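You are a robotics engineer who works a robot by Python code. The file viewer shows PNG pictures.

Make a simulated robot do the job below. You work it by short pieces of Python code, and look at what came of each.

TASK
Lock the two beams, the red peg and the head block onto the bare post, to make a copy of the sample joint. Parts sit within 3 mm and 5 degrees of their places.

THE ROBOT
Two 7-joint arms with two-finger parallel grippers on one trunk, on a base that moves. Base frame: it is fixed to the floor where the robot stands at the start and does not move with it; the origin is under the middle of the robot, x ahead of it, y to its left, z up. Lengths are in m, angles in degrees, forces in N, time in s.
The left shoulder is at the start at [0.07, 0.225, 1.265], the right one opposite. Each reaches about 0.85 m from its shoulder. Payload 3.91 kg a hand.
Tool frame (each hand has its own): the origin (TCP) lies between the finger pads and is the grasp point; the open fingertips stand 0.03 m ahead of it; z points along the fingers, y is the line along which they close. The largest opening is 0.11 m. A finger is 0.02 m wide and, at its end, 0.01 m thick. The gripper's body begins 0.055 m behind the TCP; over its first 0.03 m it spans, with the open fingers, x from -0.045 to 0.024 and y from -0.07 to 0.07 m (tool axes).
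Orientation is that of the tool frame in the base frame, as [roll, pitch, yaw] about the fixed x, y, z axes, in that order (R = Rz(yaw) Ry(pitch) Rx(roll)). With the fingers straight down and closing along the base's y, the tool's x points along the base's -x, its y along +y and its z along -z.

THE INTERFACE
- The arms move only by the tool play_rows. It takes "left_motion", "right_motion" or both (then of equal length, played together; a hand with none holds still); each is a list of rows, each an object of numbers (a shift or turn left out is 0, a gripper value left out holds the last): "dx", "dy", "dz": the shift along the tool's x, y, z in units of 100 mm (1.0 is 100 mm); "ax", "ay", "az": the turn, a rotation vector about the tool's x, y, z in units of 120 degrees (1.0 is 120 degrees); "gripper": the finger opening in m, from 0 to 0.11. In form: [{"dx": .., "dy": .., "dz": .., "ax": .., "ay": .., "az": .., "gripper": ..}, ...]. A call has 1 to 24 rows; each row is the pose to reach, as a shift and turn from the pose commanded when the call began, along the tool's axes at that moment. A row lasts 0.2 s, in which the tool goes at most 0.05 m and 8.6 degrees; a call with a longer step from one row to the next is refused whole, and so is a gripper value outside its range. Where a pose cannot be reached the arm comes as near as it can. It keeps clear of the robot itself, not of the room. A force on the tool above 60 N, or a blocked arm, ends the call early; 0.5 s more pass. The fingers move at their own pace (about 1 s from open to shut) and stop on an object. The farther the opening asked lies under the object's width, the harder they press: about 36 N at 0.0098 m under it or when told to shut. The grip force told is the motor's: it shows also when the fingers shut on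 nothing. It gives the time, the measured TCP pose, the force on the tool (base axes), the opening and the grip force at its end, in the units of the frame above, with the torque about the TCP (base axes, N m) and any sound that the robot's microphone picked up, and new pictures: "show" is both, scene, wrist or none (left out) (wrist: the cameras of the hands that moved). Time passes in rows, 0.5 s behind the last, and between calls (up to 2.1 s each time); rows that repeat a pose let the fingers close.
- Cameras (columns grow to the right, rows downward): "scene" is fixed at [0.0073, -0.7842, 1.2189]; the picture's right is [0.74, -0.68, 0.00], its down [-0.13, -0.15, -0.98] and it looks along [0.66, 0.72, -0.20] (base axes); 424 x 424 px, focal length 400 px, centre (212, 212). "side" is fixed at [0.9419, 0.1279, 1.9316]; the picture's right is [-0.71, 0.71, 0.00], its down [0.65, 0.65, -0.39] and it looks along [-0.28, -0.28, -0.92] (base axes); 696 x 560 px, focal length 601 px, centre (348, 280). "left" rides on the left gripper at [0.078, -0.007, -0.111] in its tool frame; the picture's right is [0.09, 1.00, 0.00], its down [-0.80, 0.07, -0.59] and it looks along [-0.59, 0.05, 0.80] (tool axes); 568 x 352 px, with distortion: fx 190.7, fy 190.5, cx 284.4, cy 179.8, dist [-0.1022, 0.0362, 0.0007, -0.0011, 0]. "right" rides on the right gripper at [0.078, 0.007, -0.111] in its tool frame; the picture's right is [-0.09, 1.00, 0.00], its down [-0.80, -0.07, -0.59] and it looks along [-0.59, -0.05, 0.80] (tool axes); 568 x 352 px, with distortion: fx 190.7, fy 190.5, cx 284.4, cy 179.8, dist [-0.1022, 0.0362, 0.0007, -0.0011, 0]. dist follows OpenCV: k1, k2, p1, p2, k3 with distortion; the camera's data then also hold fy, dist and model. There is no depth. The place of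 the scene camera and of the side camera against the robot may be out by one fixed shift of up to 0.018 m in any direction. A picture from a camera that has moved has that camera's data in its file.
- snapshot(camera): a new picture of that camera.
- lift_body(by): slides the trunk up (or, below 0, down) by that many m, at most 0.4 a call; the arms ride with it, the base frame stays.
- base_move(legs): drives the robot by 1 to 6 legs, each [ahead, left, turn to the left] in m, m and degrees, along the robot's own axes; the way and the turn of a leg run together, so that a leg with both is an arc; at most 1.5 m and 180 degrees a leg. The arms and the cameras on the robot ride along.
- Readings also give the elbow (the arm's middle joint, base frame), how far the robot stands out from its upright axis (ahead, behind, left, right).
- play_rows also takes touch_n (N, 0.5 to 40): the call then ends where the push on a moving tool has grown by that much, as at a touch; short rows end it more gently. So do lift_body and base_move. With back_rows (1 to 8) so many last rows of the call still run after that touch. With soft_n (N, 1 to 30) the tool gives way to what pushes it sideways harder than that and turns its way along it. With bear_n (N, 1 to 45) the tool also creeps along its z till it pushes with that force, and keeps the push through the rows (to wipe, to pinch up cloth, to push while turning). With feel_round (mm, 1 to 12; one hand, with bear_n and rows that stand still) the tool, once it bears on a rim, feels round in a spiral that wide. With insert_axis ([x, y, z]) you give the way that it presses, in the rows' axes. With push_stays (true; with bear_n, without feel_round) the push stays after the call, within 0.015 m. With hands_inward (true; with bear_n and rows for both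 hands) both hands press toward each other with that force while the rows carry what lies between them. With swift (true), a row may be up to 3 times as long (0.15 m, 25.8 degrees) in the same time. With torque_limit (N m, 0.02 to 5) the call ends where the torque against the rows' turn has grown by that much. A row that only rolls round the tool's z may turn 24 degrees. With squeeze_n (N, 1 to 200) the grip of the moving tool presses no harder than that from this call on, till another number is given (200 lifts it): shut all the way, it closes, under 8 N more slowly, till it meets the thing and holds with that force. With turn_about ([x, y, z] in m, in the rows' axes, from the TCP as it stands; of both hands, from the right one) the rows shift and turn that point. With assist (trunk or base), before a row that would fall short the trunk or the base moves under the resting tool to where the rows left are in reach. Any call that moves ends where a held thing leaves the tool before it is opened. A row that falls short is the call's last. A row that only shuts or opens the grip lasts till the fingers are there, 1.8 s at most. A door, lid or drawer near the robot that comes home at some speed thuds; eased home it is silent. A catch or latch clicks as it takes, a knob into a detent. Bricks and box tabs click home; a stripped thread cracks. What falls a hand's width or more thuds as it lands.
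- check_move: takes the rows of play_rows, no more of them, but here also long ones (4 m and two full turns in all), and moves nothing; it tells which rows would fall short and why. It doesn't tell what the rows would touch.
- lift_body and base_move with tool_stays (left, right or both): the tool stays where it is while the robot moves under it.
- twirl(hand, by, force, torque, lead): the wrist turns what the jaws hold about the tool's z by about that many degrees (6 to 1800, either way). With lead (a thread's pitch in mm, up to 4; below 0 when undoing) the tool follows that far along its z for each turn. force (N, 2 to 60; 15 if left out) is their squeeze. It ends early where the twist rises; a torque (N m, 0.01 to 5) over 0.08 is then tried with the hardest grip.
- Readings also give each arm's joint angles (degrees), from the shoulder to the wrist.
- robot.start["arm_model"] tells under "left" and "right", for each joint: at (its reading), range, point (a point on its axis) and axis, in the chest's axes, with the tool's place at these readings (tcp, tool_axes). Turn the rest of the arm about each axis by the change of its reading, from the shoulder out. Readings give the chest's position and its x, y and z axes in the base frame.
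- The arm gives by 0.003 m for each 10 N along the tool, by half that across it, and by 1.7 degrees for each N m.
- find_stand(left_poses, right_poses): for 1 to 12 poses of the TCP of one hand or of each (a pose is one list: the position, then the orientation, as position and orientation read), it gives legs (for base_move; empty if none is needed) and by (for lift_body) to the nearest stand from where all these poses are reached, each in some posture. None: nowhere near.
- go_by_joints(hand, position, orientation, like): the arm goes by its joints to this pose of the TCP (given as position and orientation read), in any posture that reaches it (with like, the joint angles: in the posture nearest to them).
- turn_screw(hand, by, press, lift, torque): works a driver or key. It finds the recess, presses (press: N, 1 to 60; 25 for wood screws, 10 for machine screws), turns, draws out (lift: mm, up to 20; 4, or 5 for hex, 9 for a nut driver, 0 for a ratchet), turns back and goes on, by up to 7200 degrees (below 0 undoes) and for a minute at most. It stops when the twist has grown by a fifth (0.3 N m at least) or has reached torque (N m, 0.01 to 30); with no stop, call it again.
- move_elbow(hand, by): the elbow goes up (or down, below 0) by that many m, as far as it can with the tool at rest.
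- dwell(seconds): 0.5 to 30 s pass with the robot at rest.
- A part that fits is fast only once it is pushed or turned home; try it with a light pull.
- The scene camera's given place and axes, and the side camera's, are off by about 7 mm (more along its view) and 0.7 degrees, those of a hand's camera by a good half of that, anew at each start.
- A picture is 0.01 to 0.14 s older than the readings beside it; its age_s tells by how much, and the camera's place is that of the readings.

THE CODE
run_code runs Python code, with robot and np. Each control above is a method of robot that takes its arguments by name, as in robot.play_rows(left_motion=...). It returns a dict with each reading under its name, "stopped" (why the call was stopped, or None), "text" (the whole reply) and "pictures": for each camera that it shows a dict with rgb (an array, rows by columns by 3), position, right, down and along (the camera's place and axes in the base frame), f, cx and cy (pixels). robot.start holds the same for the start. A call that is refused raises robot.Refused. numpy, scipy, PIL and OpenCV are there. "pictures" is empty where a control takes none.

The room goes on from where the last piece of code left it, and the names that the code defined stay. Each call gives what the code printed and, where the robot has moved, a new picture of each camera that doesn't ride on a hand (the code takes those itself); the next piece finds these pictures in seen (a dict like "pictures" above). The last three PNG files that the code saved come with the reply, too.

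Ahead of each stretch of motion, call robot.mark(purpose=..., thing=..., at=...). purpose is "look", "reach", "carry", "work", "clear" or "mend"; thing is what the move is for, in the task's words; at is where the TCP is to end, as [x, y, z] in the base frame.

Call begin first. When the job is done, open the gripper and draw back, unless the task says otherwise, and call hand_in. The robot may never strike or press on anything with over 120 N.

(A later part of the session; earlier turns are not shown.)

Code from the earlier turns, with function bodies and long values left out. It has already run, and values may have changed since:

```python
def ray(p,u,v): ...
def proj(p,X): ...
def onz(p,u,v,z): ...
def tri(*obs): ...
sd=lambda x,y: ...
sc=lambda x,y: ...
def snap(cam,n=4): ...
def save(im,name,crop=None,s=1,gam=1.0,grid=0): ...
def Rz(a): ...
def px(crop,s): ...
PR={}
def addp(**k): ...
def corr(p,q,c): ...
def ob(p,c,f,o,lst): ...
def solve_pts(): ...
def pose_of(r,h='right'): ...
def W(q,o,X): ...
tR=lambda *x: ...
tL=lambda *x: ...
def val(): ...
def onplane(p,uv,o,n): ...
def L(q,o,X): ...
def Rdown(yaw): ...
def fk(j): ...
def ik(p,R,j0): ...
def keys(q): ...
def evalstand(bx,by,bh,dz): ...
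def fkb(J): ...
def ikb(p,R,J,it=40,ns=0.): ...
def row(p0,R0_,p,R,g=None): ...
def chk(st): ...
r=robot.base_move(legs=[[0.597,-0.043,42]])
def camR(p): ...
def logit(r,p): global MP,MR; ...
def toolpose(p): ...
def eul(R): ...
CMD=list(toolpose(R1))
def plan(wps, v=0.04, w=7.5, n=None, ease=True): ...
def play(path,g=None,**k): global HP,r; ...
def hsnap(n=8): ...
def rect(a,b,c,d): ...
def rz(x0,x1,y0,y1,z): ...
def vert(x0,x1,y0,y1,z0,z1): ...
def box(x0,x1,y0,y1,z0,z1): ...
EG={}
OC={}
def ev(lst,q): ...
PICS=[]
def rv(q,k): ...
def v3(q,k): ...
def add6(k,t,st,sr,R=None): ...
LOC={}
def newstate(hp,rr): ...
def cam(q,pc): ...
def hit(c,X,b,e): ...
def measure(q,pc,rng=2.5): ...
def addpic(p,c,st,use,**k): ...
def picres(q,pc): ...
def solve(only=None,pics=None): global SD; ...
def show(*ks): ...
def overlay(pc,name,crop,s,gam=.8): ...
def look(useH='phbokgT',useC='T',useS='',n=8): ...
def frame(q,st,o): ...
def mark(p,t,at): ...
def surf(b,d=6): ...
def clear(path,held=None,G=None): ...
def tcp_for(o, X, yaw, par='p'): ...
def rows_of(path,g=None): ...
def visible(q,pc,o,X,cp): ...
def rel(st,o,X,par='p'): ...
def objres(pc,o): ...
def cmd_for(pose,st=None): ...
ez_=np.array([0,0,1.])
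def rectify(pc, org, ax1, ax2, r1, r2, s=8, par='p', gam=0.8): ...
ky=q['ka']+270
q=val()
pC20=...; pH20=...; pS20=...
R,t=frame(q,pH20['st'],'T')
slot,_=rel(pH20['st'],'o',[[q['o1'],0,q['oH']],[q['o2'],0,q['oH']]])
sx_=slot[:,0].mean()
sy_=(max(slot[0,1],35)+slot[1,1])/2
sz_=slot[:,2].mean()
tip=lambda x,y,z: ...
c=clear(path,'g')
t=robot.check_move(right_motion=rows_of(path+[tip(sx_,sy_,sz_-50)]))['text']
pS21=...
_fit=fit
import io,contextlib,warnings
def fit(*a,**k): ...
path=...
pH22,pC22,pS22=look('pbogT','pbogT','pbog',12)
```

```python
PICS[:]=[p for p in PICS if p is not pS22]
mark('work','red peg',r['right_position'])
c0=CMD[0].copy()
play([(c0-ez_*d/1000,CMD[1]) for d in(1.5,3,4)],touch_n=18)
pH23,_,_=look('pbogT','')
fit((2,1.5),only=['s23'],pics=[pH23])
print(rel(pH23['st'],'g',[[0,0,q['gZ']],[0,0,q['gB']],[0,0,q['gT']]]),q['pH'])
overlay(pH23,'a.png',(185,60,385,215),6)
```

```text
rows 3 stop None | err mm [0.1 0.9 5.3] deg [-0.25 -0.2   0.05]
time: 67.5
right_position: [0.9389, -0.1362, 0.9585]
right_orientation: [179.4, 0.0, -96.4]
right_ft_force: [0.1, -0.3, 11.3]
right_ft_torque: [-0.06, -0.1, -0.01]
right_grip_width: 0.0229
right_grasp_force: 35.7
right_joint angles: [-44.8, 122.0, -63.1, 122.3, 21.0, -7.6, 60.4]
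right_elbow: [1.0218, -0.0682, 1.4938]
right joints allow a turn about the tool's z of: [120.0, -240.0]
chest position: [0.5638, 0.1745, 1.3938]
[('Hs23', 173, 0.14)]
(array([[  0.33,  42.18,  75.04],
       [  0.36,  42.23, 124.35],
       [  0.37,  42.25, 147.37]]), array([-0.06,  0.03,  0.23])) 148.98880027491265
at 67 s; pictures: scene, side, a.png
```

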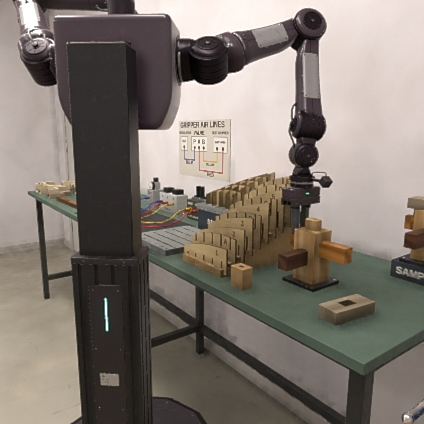

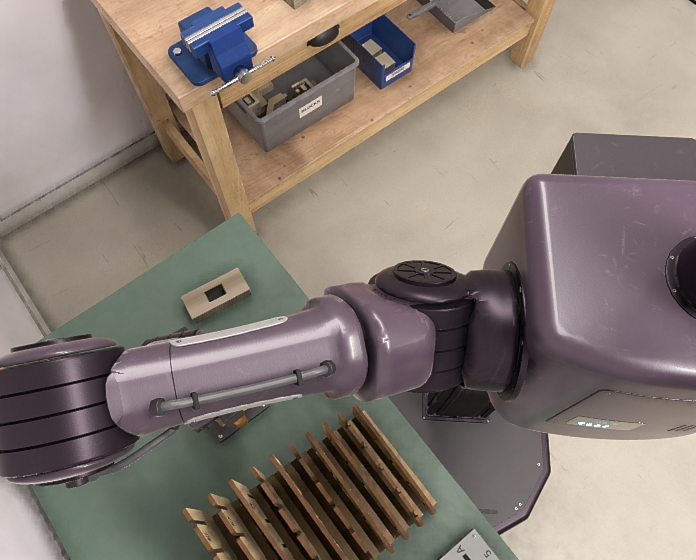

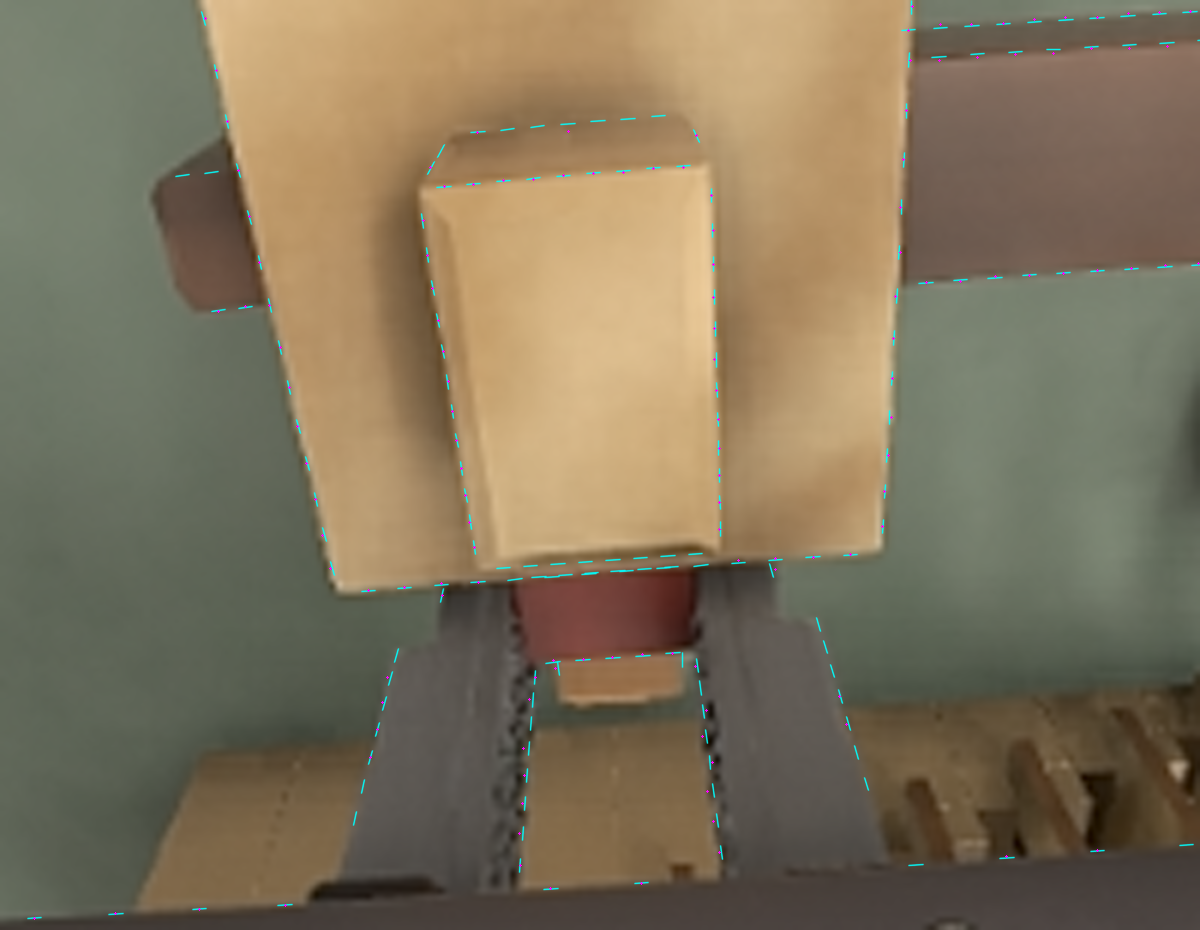

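```python
mark('clear','red peg',c0+ez_*.06)
play([(c0,CMD[1]),(c0,CMD[1])],[None,.04])
add6('G',(0.2,42.3,124.2-q['gB']),1,1);LOC['g']=('p','G');q=val()
a,R=toolpose(HP);CMD[:]=(a+np.array(r['right_position']))/2,R
hy=q['ha']+360;hp_=W(q,'h',[0,0,35])
path=plan([(W(q,'p',[-2,55,200]),ky),(W(q,'p',[-45,20,228]),ky+12),(W(q,'p',[-95,-90,205]),ky+45),(W(q,'h',[0,0,100]),hy)],v=.038)
c=clear(path,None,22);c2=clear(path[3:],None,40);t=robot.check_move(right_motion=rows_of(path+[(hp_,Rdown(hy))]))['text'];print(t,len(path))
if c>3.5 and t=='every row is in reach' and r['right_grip_width']>.036:
    mark('reach','head block',hp_)
    play(path,[None]*4+[.08]*(len(path)-4))
    pH24,pC24,pS24=look('phboT','phboT','pbog')
    overlay(pH24,'a.png',(0,0,568,260),3);overlay(pS24,'c.png',(160,320,300,450),6)
```

```text
rows 2 stop None | err mm [0.2 0.6 1.6] deg [-0.22 -0.11  0.04]
time: 68.3
right_position: [0.9391, -0.1364, 0.9588]
right_orientation: [179.3, 0.0, -96.4]
right_ft_force: [0.7, -0.4, 0.1]
right_ft_torque: [0.02, 0.0, -0.04]
right_grip_width: 0.0399
right_grasp_force: 0.1
right_joint angles: [-44.7, 122.3, -63.2, 122.6, 21.0, -7.7, 60.4]
right_elbow: [1.0238, -0.0681, 1.4915]
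right joints allow a turn about the tool's z of: [120.0, -240.0]
chest position: [0.5653, 0.1727, 1.3938]
clearances {('hand', 'p'): (6.1, 1), ('hand', 'b'): (47.5, 1), ('hand', 'o'): (19.1, 1), ('hand', 'g'): (10.5, 1), ('hand', 'h'): (40.7, 14)}
clearances {('hand', 'p'): (6.5, 1), ('hand', 'o'): (39.0, 1), ('hand', 'g'): (15.8, 1), ('hand', 'h'): (43.0, 11)}
every row is in reach 14
rows 14 stop None | err mm [-1.2  2.1 -1.3] deg [ 0.25  0.01 -0.  ]
time: 71.7
right_position: [0.8139, -0.3557, 0.8987]
right_orientation: [-179.7, 0.1, -14.2]
right_ft_force: [0.2, -0.3, 0.6]
right_ft_torque: [0.0, 0.02, -0.01]
right_grip_width: 0.0798
right_grasp_force: 0.0
right_joint angles: [-44.3, 84.7, -92.1, 81.7, 46.6, 2.0, -31.2]
right_elbow: [0.9368, -0.1907, 1.3613]
right joints allow a turn about the tool's z of: [200.0, -140.0]
chest position: [0.564, 0.1703, 1.3939]
at 72 s; pictures: scene, side, a.png, c.png
```

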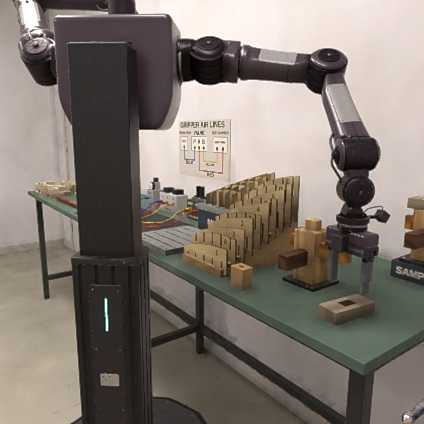

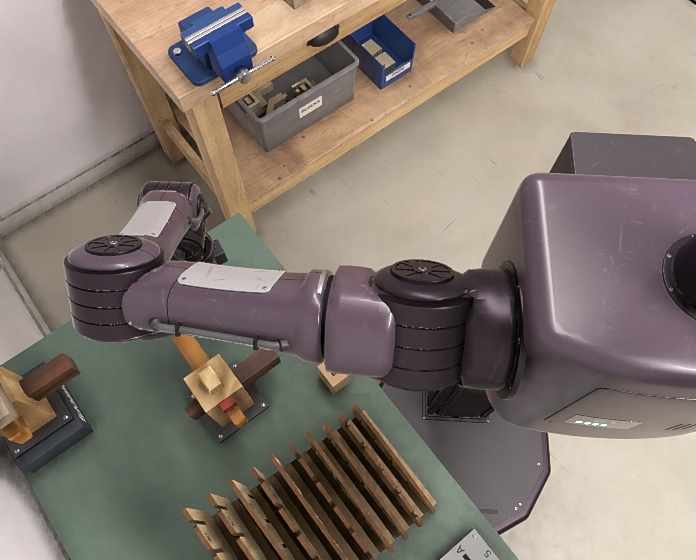

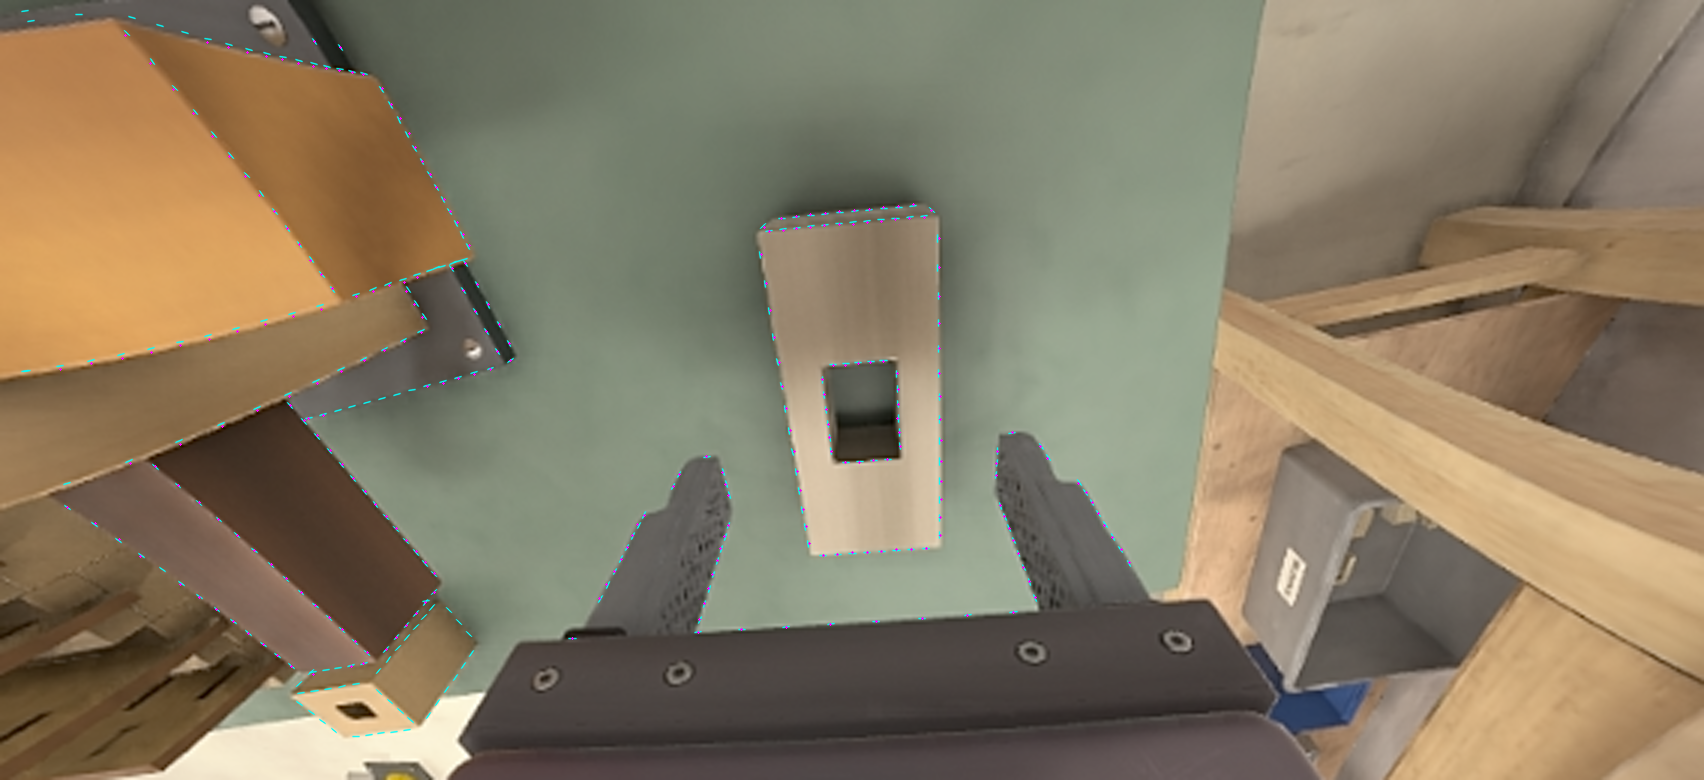

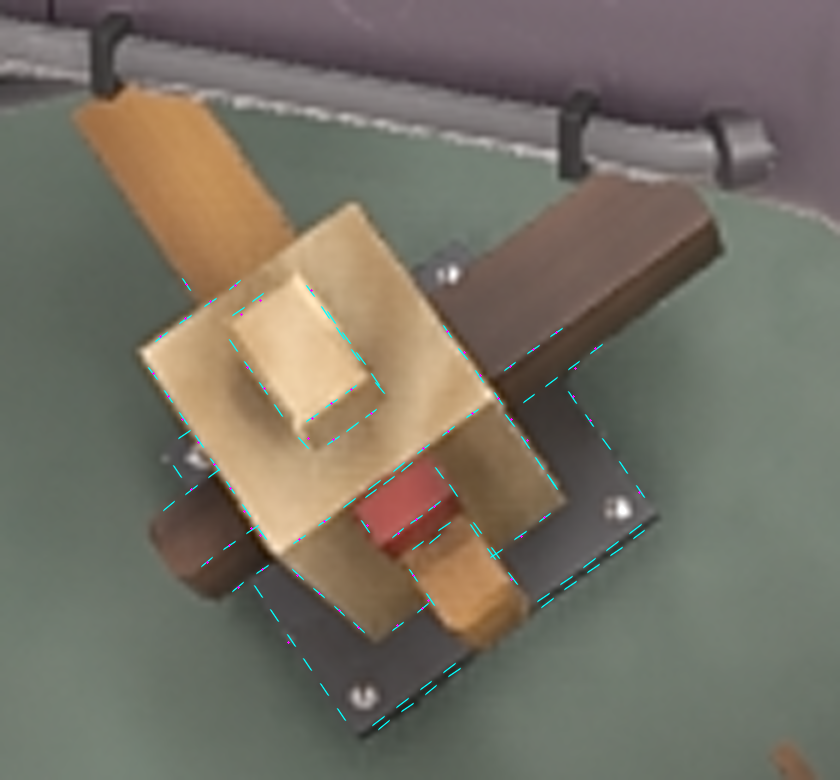

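```python
add6('N',v3(q,'Ot'),1,.8,Rz(90));LOC['o']=('p','N');pH24['st']['loc']=dict(LOC)
fit((2.5,1.5));show('h','t','N','G','Q','s24')
tg=cmd_for((W(q,'h',[0,0,34.5]),Rdown(q['ha'])))
path=plan([tg],v=.022);clear(path)
play(path)
pH25,_,_=look('phboT','')
fit((2,1.5),only=['s25'],pics=[pH25]);show('s25')
R,t=frame(q,pH25['st'],'T');print(L(q,'h',t/1000),eul(R))
overlay(pH25,'a.png',(0,0,568,260),3)
```

```text
, 0.13), ('Hs24', 278, 0.12), ('Cs24', 140, 0.12), ('Ss24', 66, 0.1)]
{'ta': (12.05, 0.02), 'tb': (17.97, 0.03), 'th': (28.0, 4.0), 'hx': (814.77, 0.13), 'hy': (-356.38, 0.14), 'ha': (-14.2, 0.05), 'hL': (61.7, 0.05), 'hW': (26.93, 0.03), 'hH': (29.2, 0.07), 'hl': (18.78, 0.05), 'hw': (12.63, 0.05), 'tc': (28.07, 0.06), 'Qtx': (-35.55, 0.08), 'Qrx': (-0.24, 0.08), 'Qty': (-0.3, 0.06), 'Qry': (-0.78, 0.06), 'Qtz': (60.01, 0.1), 'Qrz': (0.33, 0.04), 'Gtx': (0.06, 0.83), 'Grx': (-0.03, 0.61), 'Gty': (42.32, 0.83), 'Gry': (-0.18, 0.63), 'Gtz': (67.13, 0.99), 'Grz': (0.04, 0.97), 's24tx': (0.37, 0.15), 's24rx': (-0.03, 0.05), 's24ty': (0.33, 0.16), 's24ry': (0.07, 0.04), 's24tz': (0.12, 0.16), 's24rz': (-0.05, 0.03), 'Ntx': (-0.16, 0.14), 'Nrx': (-0.68, 0.17), 'Nty': (-35.28, 0.26), 'Nry': (-0.01, 0.14), 'Ntz': (84.57, 0.34), 'Nrz': (-0.19, 0.08)}
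clearances {('hand', 'h'): (12.0, 5), ('hand', 'o'): (51.8, 5)}
rows 5 stop None | err mm [-1.9  1.7 -0.3] deg [ 0.28 -0.12 -0.25]
time: 73.8
right_position: [0.8147, -0.3578, 0.8348]
right_orientation: [-179.9, -0.2, -14.3]
right_ft_force: [-0.7, -0.1, 0.6]
right_ft_torque: [0.0, 0.02, -0.03]
right_grip_width: 0.0798
right_grasp_force: 0.0
right_joint angles: [-40.2, 75.1, -88.9, 70.1, 39.4, 3.7, -30.5]
right_elbow: [0.9087, -0.2007, 1.321]
right joints allow a turn about the tool's z of: [210.0, -150.0]
chest position: [0.5639, 0.1701, 1.3939]
[('Hs25', 217, 0.21)]
{'s25tx': (1.05, 0.04), 's25rx': (-0.03, 0.03), 's25ty': (0.35, 0.05), 's25ry': (-0.08, 0.03), 's25tz': (0.1, 0.09), 's25rz': (0.09, 0.02)}
[ 0.4807 -0.2263 35.2279] [-179.9063   -0.2629  -14.3062]
at 74 s; pictures: scene, side, a.png
```

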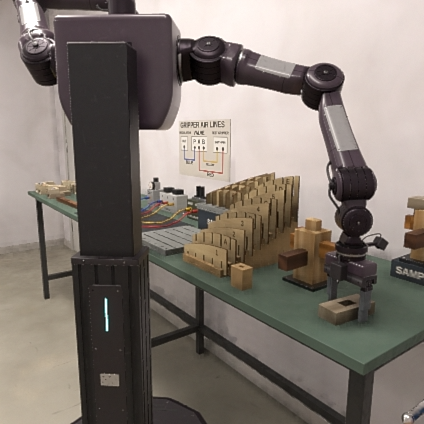

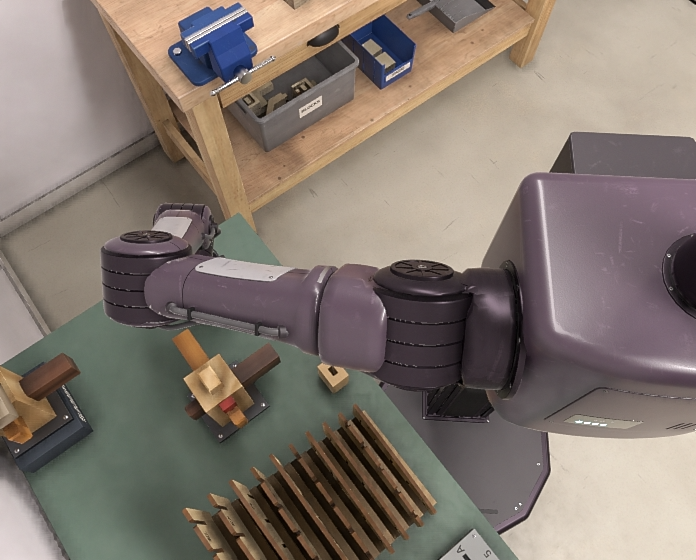

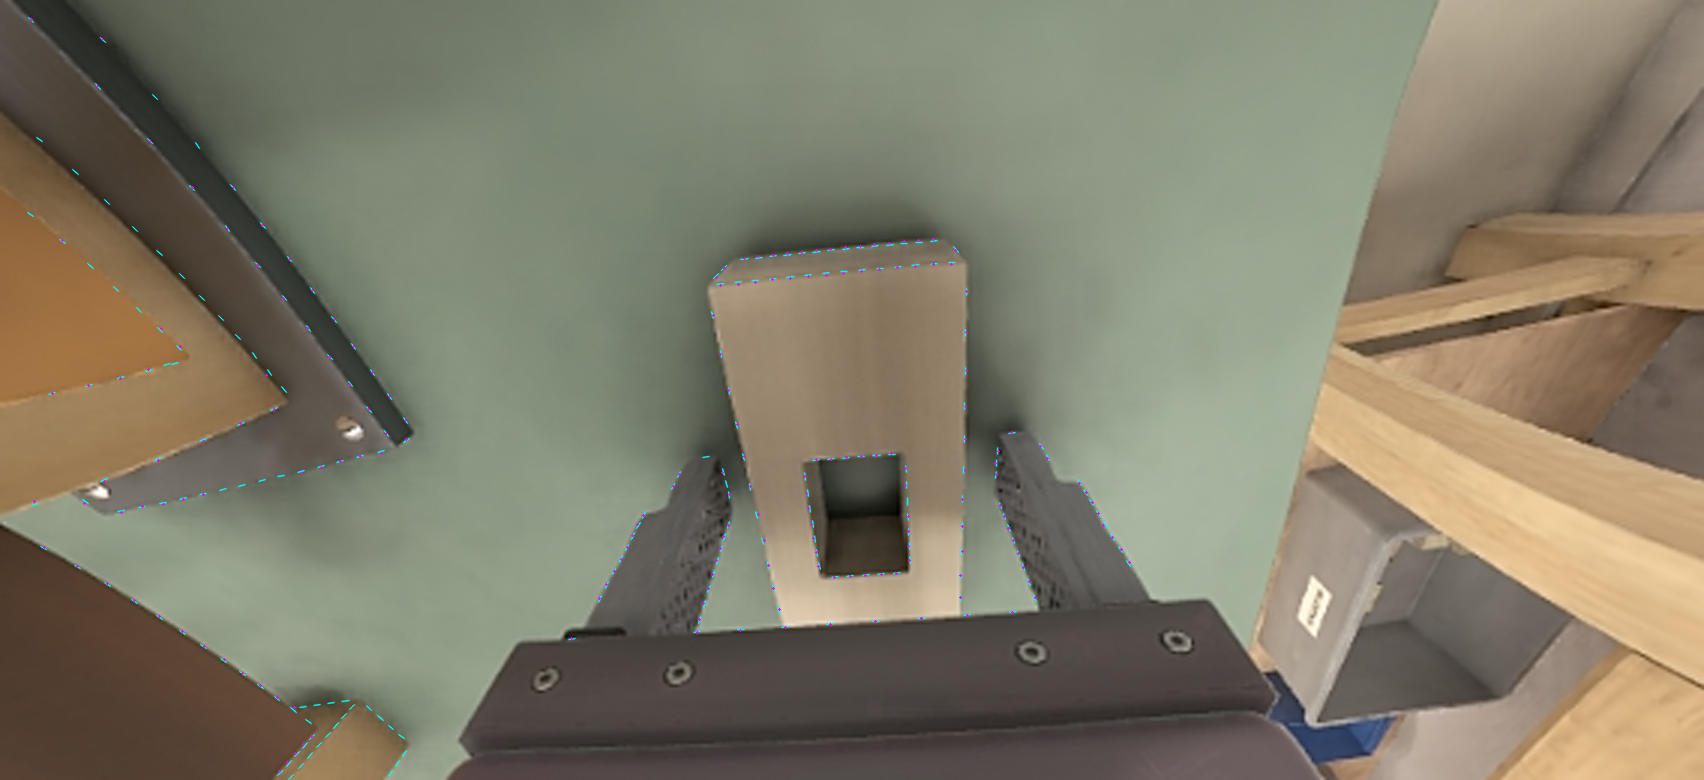

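```python
PR['th'][:]=31,31,1
play([tuple(CMD)],0.0)
add6('Y',(-.5,0,35.2),1,.5,np.diag([1.,-1,-1]));LOC['h']=('T','Y');q=val()
a,R=toolpose(HP);CMD[:]=(a+np.array(r['right_position']))/2,R
pre=tcp_for('h',[0,0,190],-90)
path=plan([(W(q,'p',[-97,-180,110]),hy-4),(W(q,'p',[-80,-125,205]),hy-32),(W(q,'p',[-25,-35,240]),hy-70),pre],v=.038)
c=clear(path,'h');t=robot.check_move(right_motion=rows_of(path+[tcp_for('h',[0,0,145],-90)]))['text'];print(t,len(path))
if c>8 and t=='every row is in reach' and .05<r['right_grip_width']<.056:
    mark('carry','head block',tcp_for('h',[0,0,149],-90)[0])
    play(path)
    pH26,pC26,pS26=look('phboT','phboT','phbo',12)
    fit((2.5,1.5));show('Y','N','Q','s26','h')
    print(rel(pH26['st'],'h',[[0,0,0],[0,0,q['hH']]]))
    overlay(pH26,'a.png',(140,0,430,220),5);overlay(pC26,'b.png',(270,160,370,290),8);overlay(pS26,'c.png',(160,320,300,470),6)
```

```text
rows 1 stop None | err mm [-1.3  1.6 -1. ] deg [ 0.24 -0.05 -0.25]
time: 75.2
right_position: [0.8166, -0.3559, 0.8361]
right_orientation: [-180.0, -0.1, -14.3]
right_ft_force: [0.9, 1.2, 1.5]
right_mean force: [0.14, 0.08, 1.02]
right_ft_torque: [-0.02, -0.16, 0.0]
right_grip_width: 0.0532
right_grasp_force: 35.7
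right_joint angles: [-40.0, 75.2, -88.8, 70.2, 39.2, 3.9, -30.5]
right_elbow: [0.9087, -0.2007, 1.321]
right joints allow a turn about the tool's z of: [210.0, -150.0]
chest position: [0.5639, 0.1705, 1.3939]
clearances {('hand', 'o'): (47.2, 5), ('held', 'o'): (42.3, 5), ('hand', 'p'): (28.5, 13), ('held', 'p'): (10.0, 14), ('held', 'g'): (42.8, 14)}
every row is in reach 14
rows 14 stop None | err mm [-1.4 -0.4 -0.2] deg [0.01 0.29 0.21]
time: 78.5
right_position: [0.9328, -0.1847, 1.0247]
right_orientation: [179.6, 0.0, -96.5]
right_ft_force: [0.3, 0.0, -1.2]
right_ft_torque: [0.0, 0.02, -0.01]
right_grip_width: 0.0532
right_grasp_force: 36.1
right_joint angles: [-40.5, 130.0, -81.4, 125.0, 33.7, 0.9, 56.0]
right_elbow: [1.0145, -0.0449, 1.5288]
right joints allow a turn about the tool's z of: [120.0, -230.0]
chest position: [0.5668, 0.1711, 1.394]
5, 0.18), ('Hs26', 165, 0.13), ('Cs26', 130, 0.14), ('Ss26', 0, nan)]
{'hx': (814.66, 0.13), 'hy': (-356.53, 0.13), 'ha': (-14.23, 0.05), 'hL': (61.68, 0.05), 'hW': (26.92, 0.03), 'hH': (29.29, 0.07), 'hl': (18.83, 0.04), 'hw': (12.7, 0.04), 'Qtx': (-35.55, 0.08), 'Qrx': (-0.21, 0.07), 'Qty': (-0.26, 0.05), 'Qry': (-0.78, 0.06), 'Qtz': (59.89, 0.08), 'Qrz': (0.32, 0.03), 'Ntx': (-0.12, 0.12), 'Nrx': (-0.65, 0.14), 'Nty': (-35.3, 0.23), 'Nry': (-0.12, 0.13), 'Ntz': (84.47, 0.2), 'Nrz': (-0.18, 0.08), 'Ytx': (-0.76, 0.13), 'Yrx': (-0.09, 0.38), 'Yty': (-0.07, 0.19), 'Yry': (0.45, 0.15), 'Ytz': (35.42, 0.33), 'Yrz': (0.13, 0.11), 's26tx': (0.13, 0.15), 's26rx': (0.02, 0.05), 's26ty': (0.45, 0.17), 's26ry': (0.01, 0.05), 's26tz': (-0.09, 0.23), 's26rz': (0.02, 0.05)}
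(array([[ -0.57,   0.41, 189.36],
       [ -0.37,   0.65, 218.65]]), array([ -0.39,  -0.46, -89.89]))
at 78 s; pictures: scene, side, a.png, b.png, c.png
```

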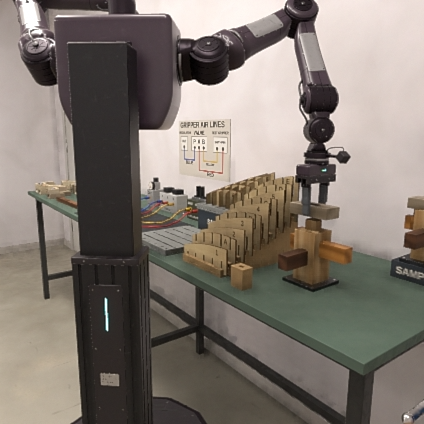

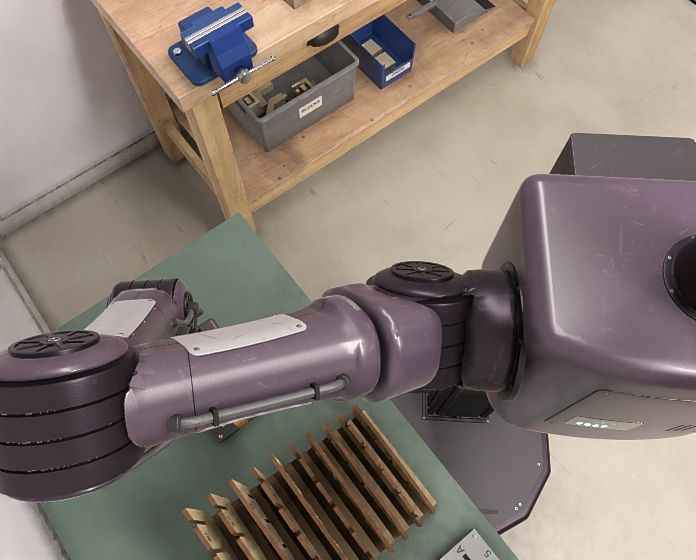

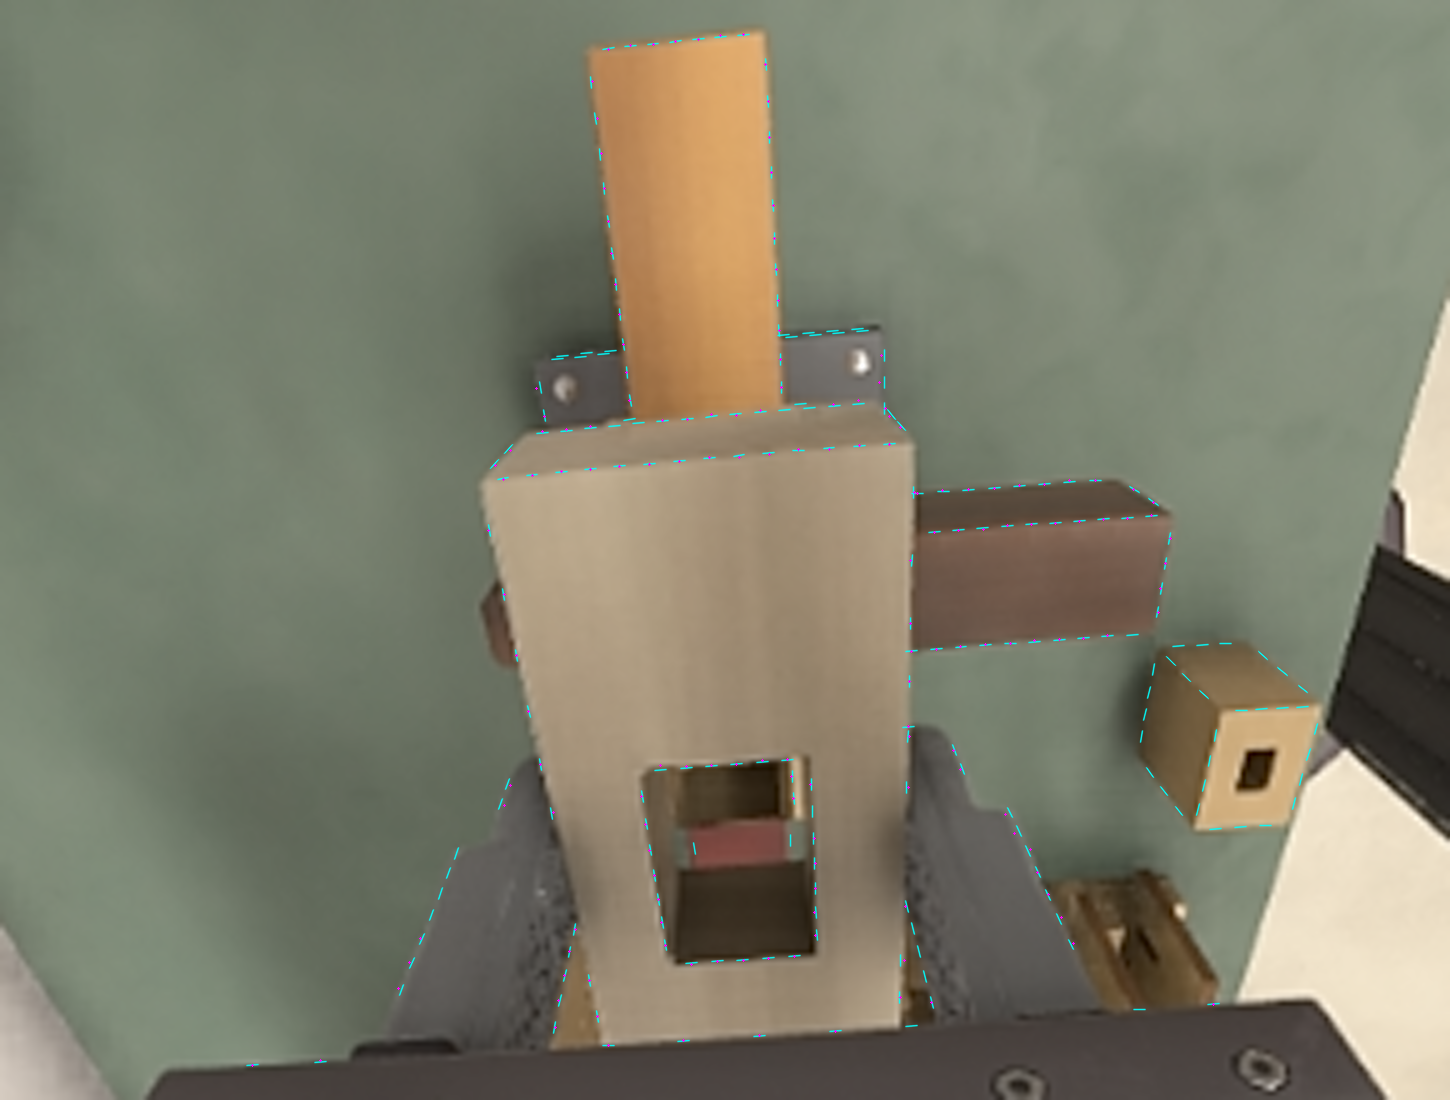

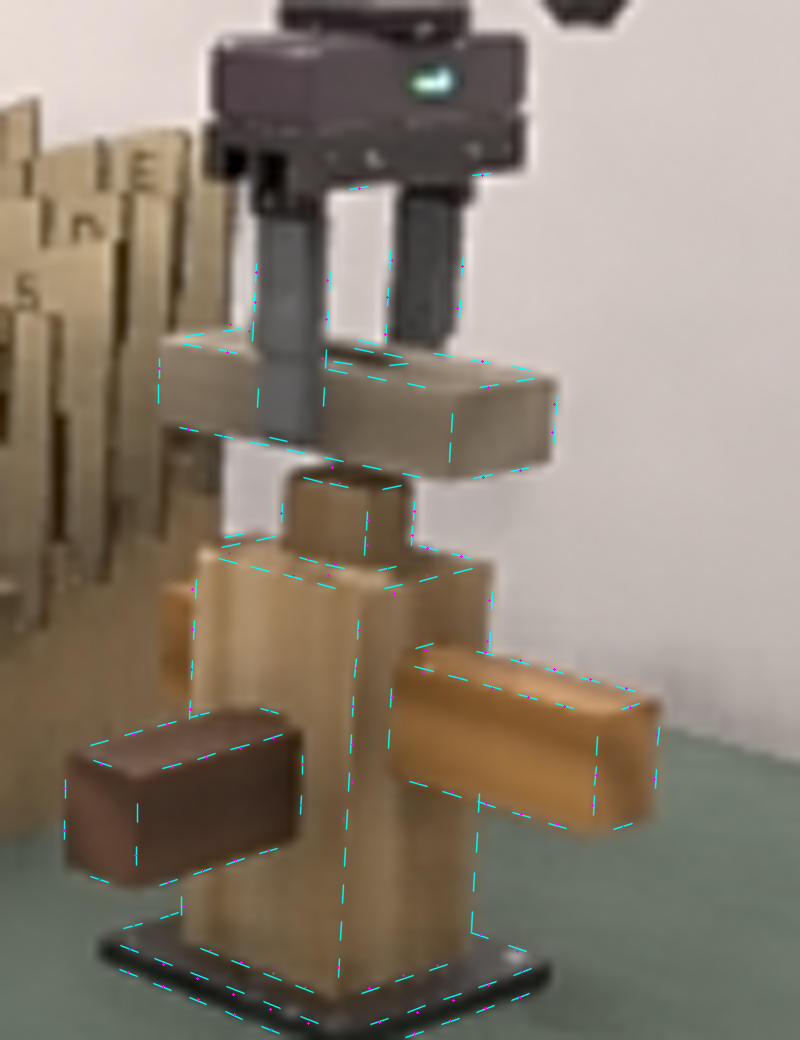

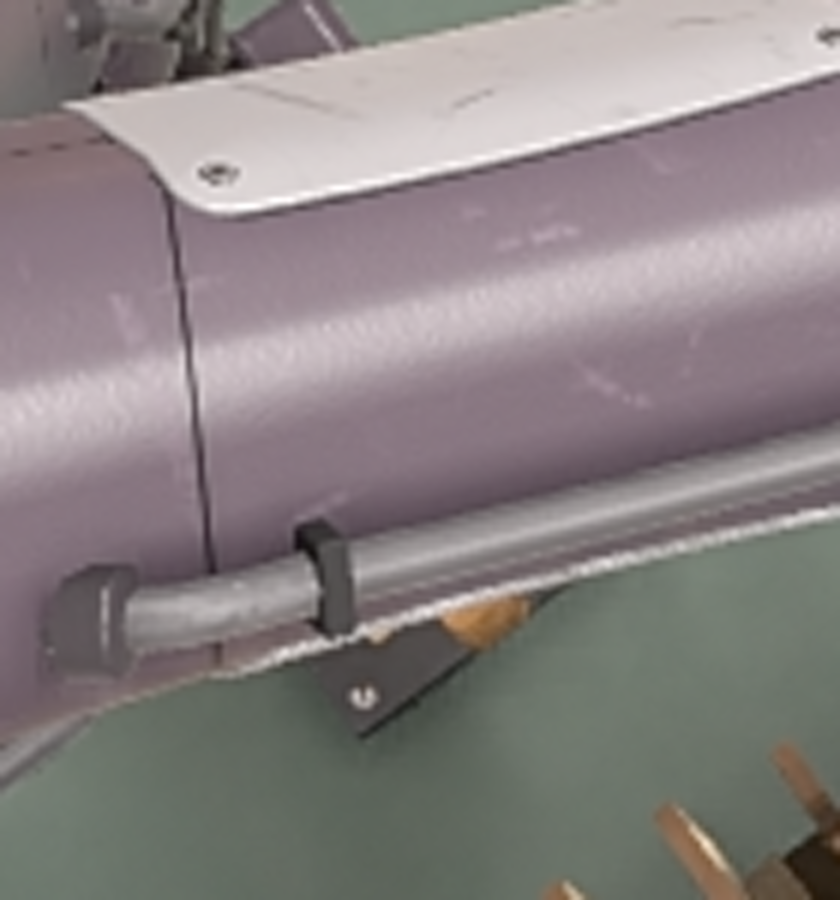

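```python
PICS[:]=[p for p in PICS if p is not pS26]
path=[cmd_for(tcp_for('h',[0,0,z],-90)) for z in(187,184,181,178,175,171,166,161,156,152.5,150,149)]
play(path,touch_n=7)
pH27,pC27,_=look('phboT','phboT','',12)
fit((2.5,1.5),only=['s27'],pics=[pH27,pC27]);show('s27')
print(rel(pH27['st'],'h',[[0,0,0],[0,0,q['hH']]]),q['pH'])
overlay(pH27,'a.png',(140,0,430,220),5);overlay(pC27,'b.png',(270,160,370,290),8)
```

```text
rows 12 stop stopped in row 12 (right hand): the force on the tool changed by as much as was asked; the commanded pose now lies on the row's line, as far along as the tool got | err mm [-1.4  0.   1.3] deg [-0.04  0.07 -0.02]
time: 81.5
right_position: [0.9324, -0.1856, 0.9858]
right_orientation: [-179.7, 0.5, -96.9]
right_ft_force: [0.7, 0.7, -1.5]
right_ft_torque: [-0.02, 0.0, -0.02]
right_grip_width: 0.0532
right_grasp_force: 35.3
right_joint angles: [-40.1, 122.3, -77.1, 120.4, 29.6, -2.4, 55.8]
right_elbow: [1.0129, -0.0795, 1.5031]
right joints allow a turn about the tool's z of: [120.0, -230.0]
chest position: [0.5667, 0.171, 1.3939]
stopped in row 12 (right hand): the force on the tool changed by as much as was asked; the commanded pose now lies on the row's line, as far along as the tool got
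[('Hs27', 171, 0.16), ('Cs27', 114, 0.15)]
{'s27tx': (0.38, 0.09), 's27rx': (0.01, 0.05), 's27ty': (0.08, 0.14), 's27ry': (-0.01, 0.05), 's27tz': (-0.4, 0.19), 's27rz': (-0.01, 0.04)}
(array([[  0.12,  -0.26, 150.2 ],
       [ -0.  ,  -0.25, 179.49]]), array([  0.24,  -0.03, -90.26])) 149.09050783650503
at 82 s; pictures: scene, side, a.png, b.png
```

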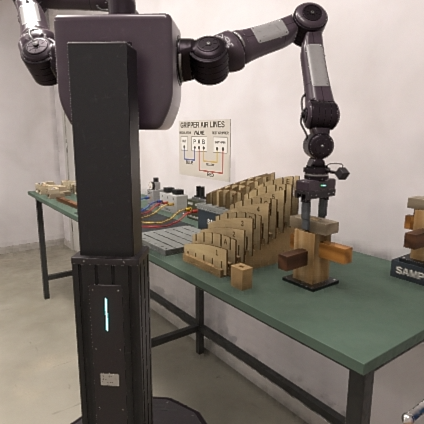

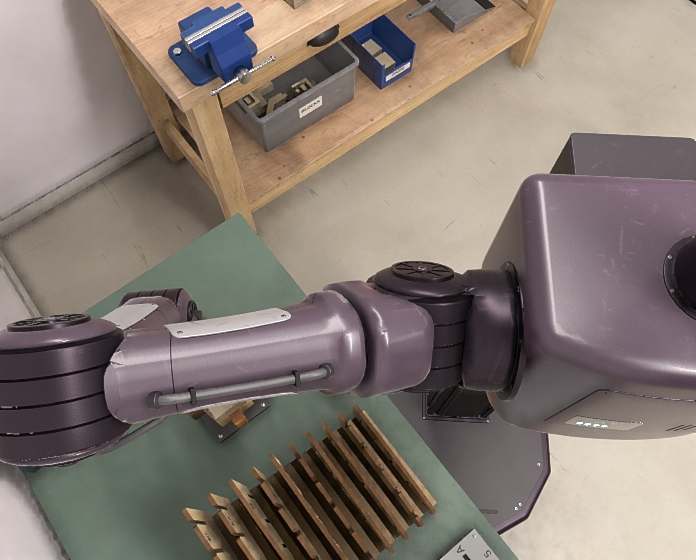

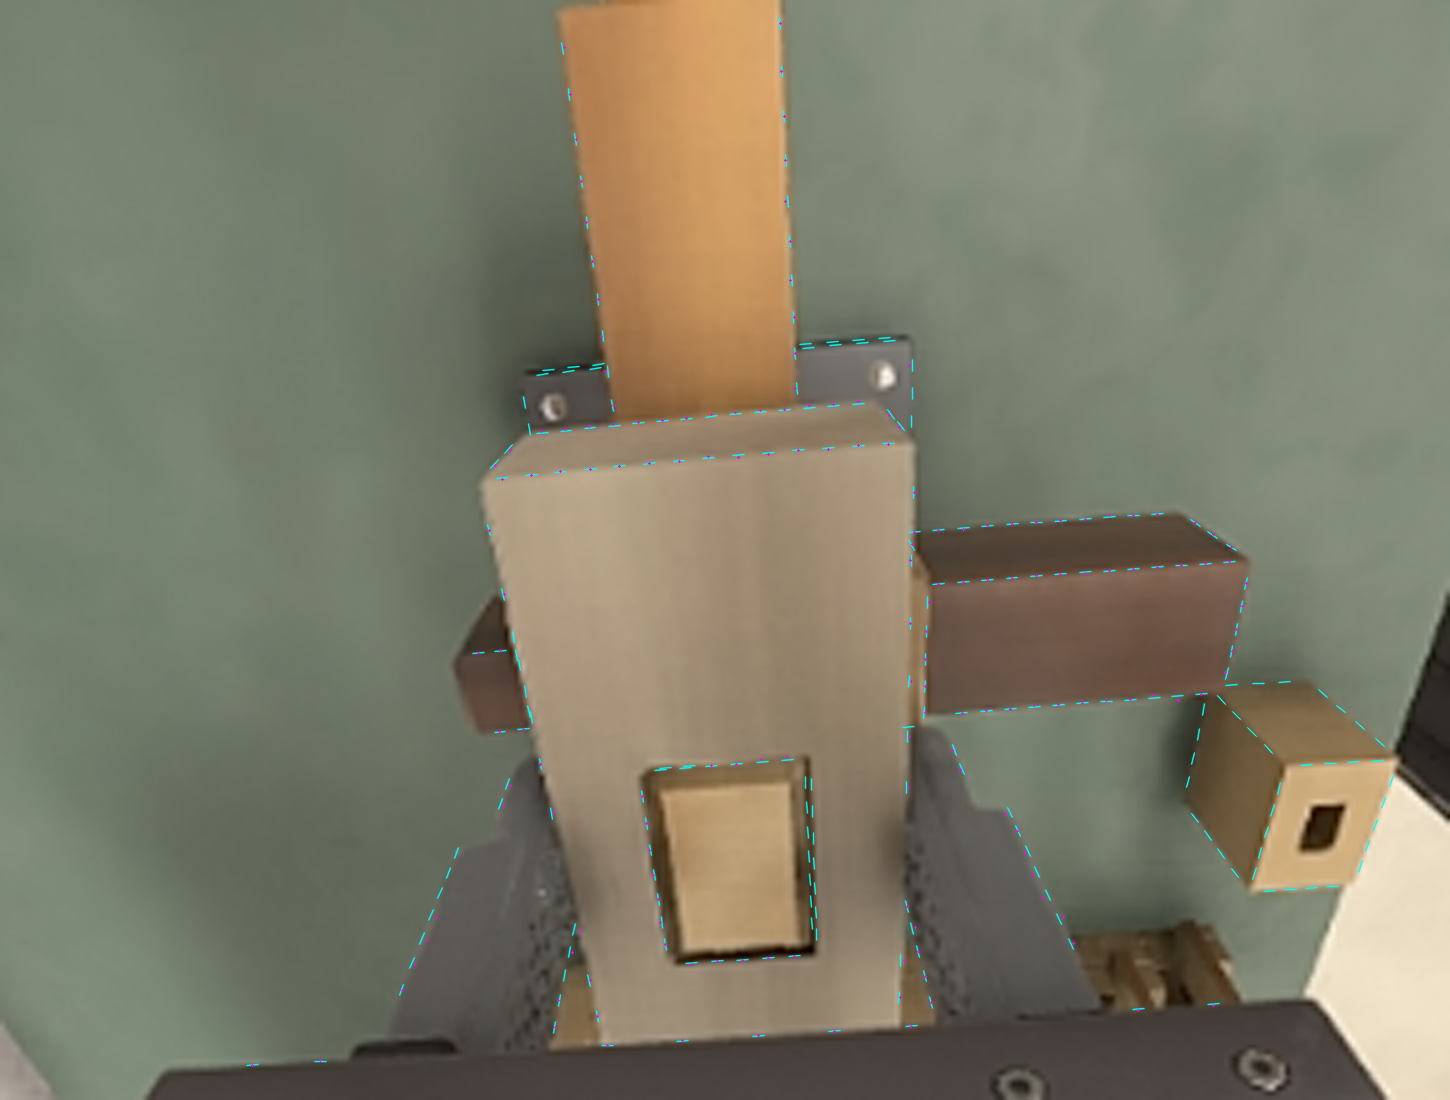

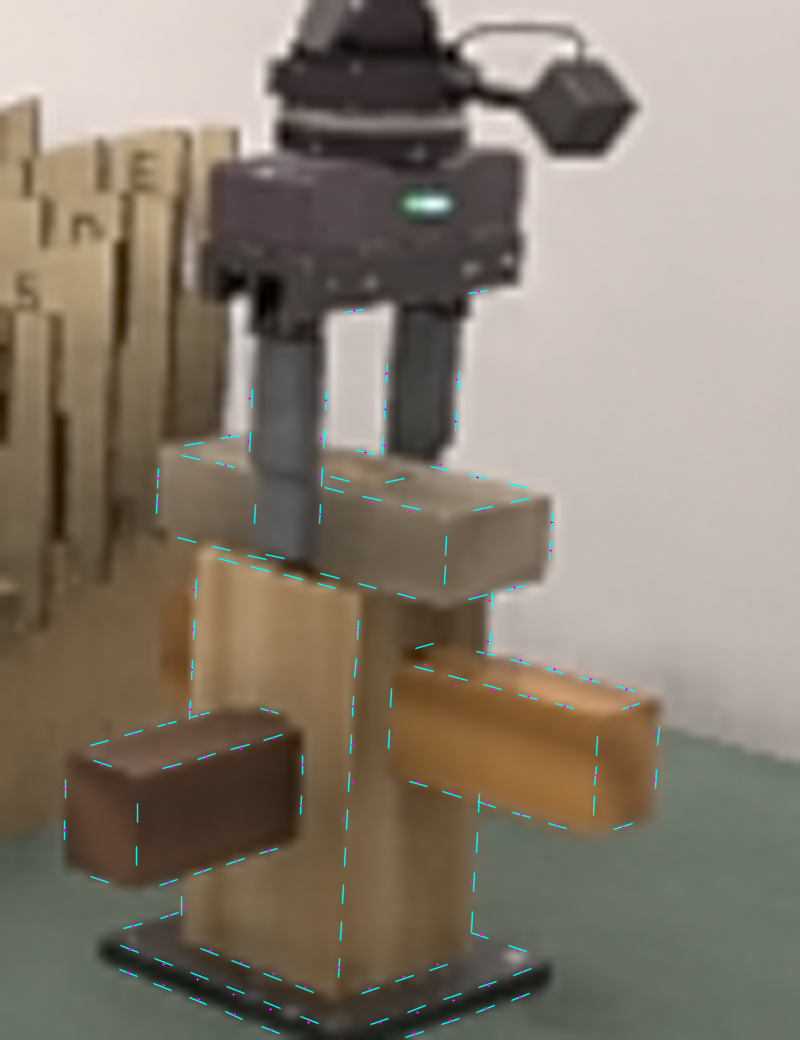

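```python
mark('work','head block',r['right_position'])
c0=CMD[0].copy()
play([(c0-ez_*d/1000,CMD[1]) for d in(2,4.5,7,8.5)],touch_n=32)
pH28,pC28,_=look('phboT','phboT','',12)
fit((2.5,1.5),only=['s28'],pics=[pH28,pC28])
print(rel(pH28['st'],'h',[[0,0,0],[0,0,q['hH']]]),q['pH'])
overlay(pH28,'a.png',(140,0,430,220),5)
```

```text
rows 4 stop None | err mm [0.5 0.  6.4] deg [-0.49  0.27  0.03]
time: 82.6
right_position: [0.9325, -0.1836, 0.9858]
right_orientation: [-180.0, -0.1, -96.9]
right_ft_force: [2.1, 0.8, 24.1]
right_ft_torque: [-0.13, 0.27, 0.0]
right_grip_width: 0.0532
right_grasp_force: 35.6
right_joint angles: [-40.2, 122.1, -76.5, 119.9, 28.5, -2.2, 56.1]
right_elbow: [1.015, -0.0771, 1.5021]
right joints allow a turn about the tool's z of: [120.0, -230.0]
chest position: [0.5632, 0.1743, 1.3947]
[('Hs28', 171, 0.17), ('Cs28', 114, 0.14)]
(array([[  0.06,  -0.11, 149.45],
       [  0.07,   0.18, 178.73]]), array([ -0.01,  -0.57, -90.2 ])) 149.09050783650503
at 83 s; pictures: scene, side, a.png
```

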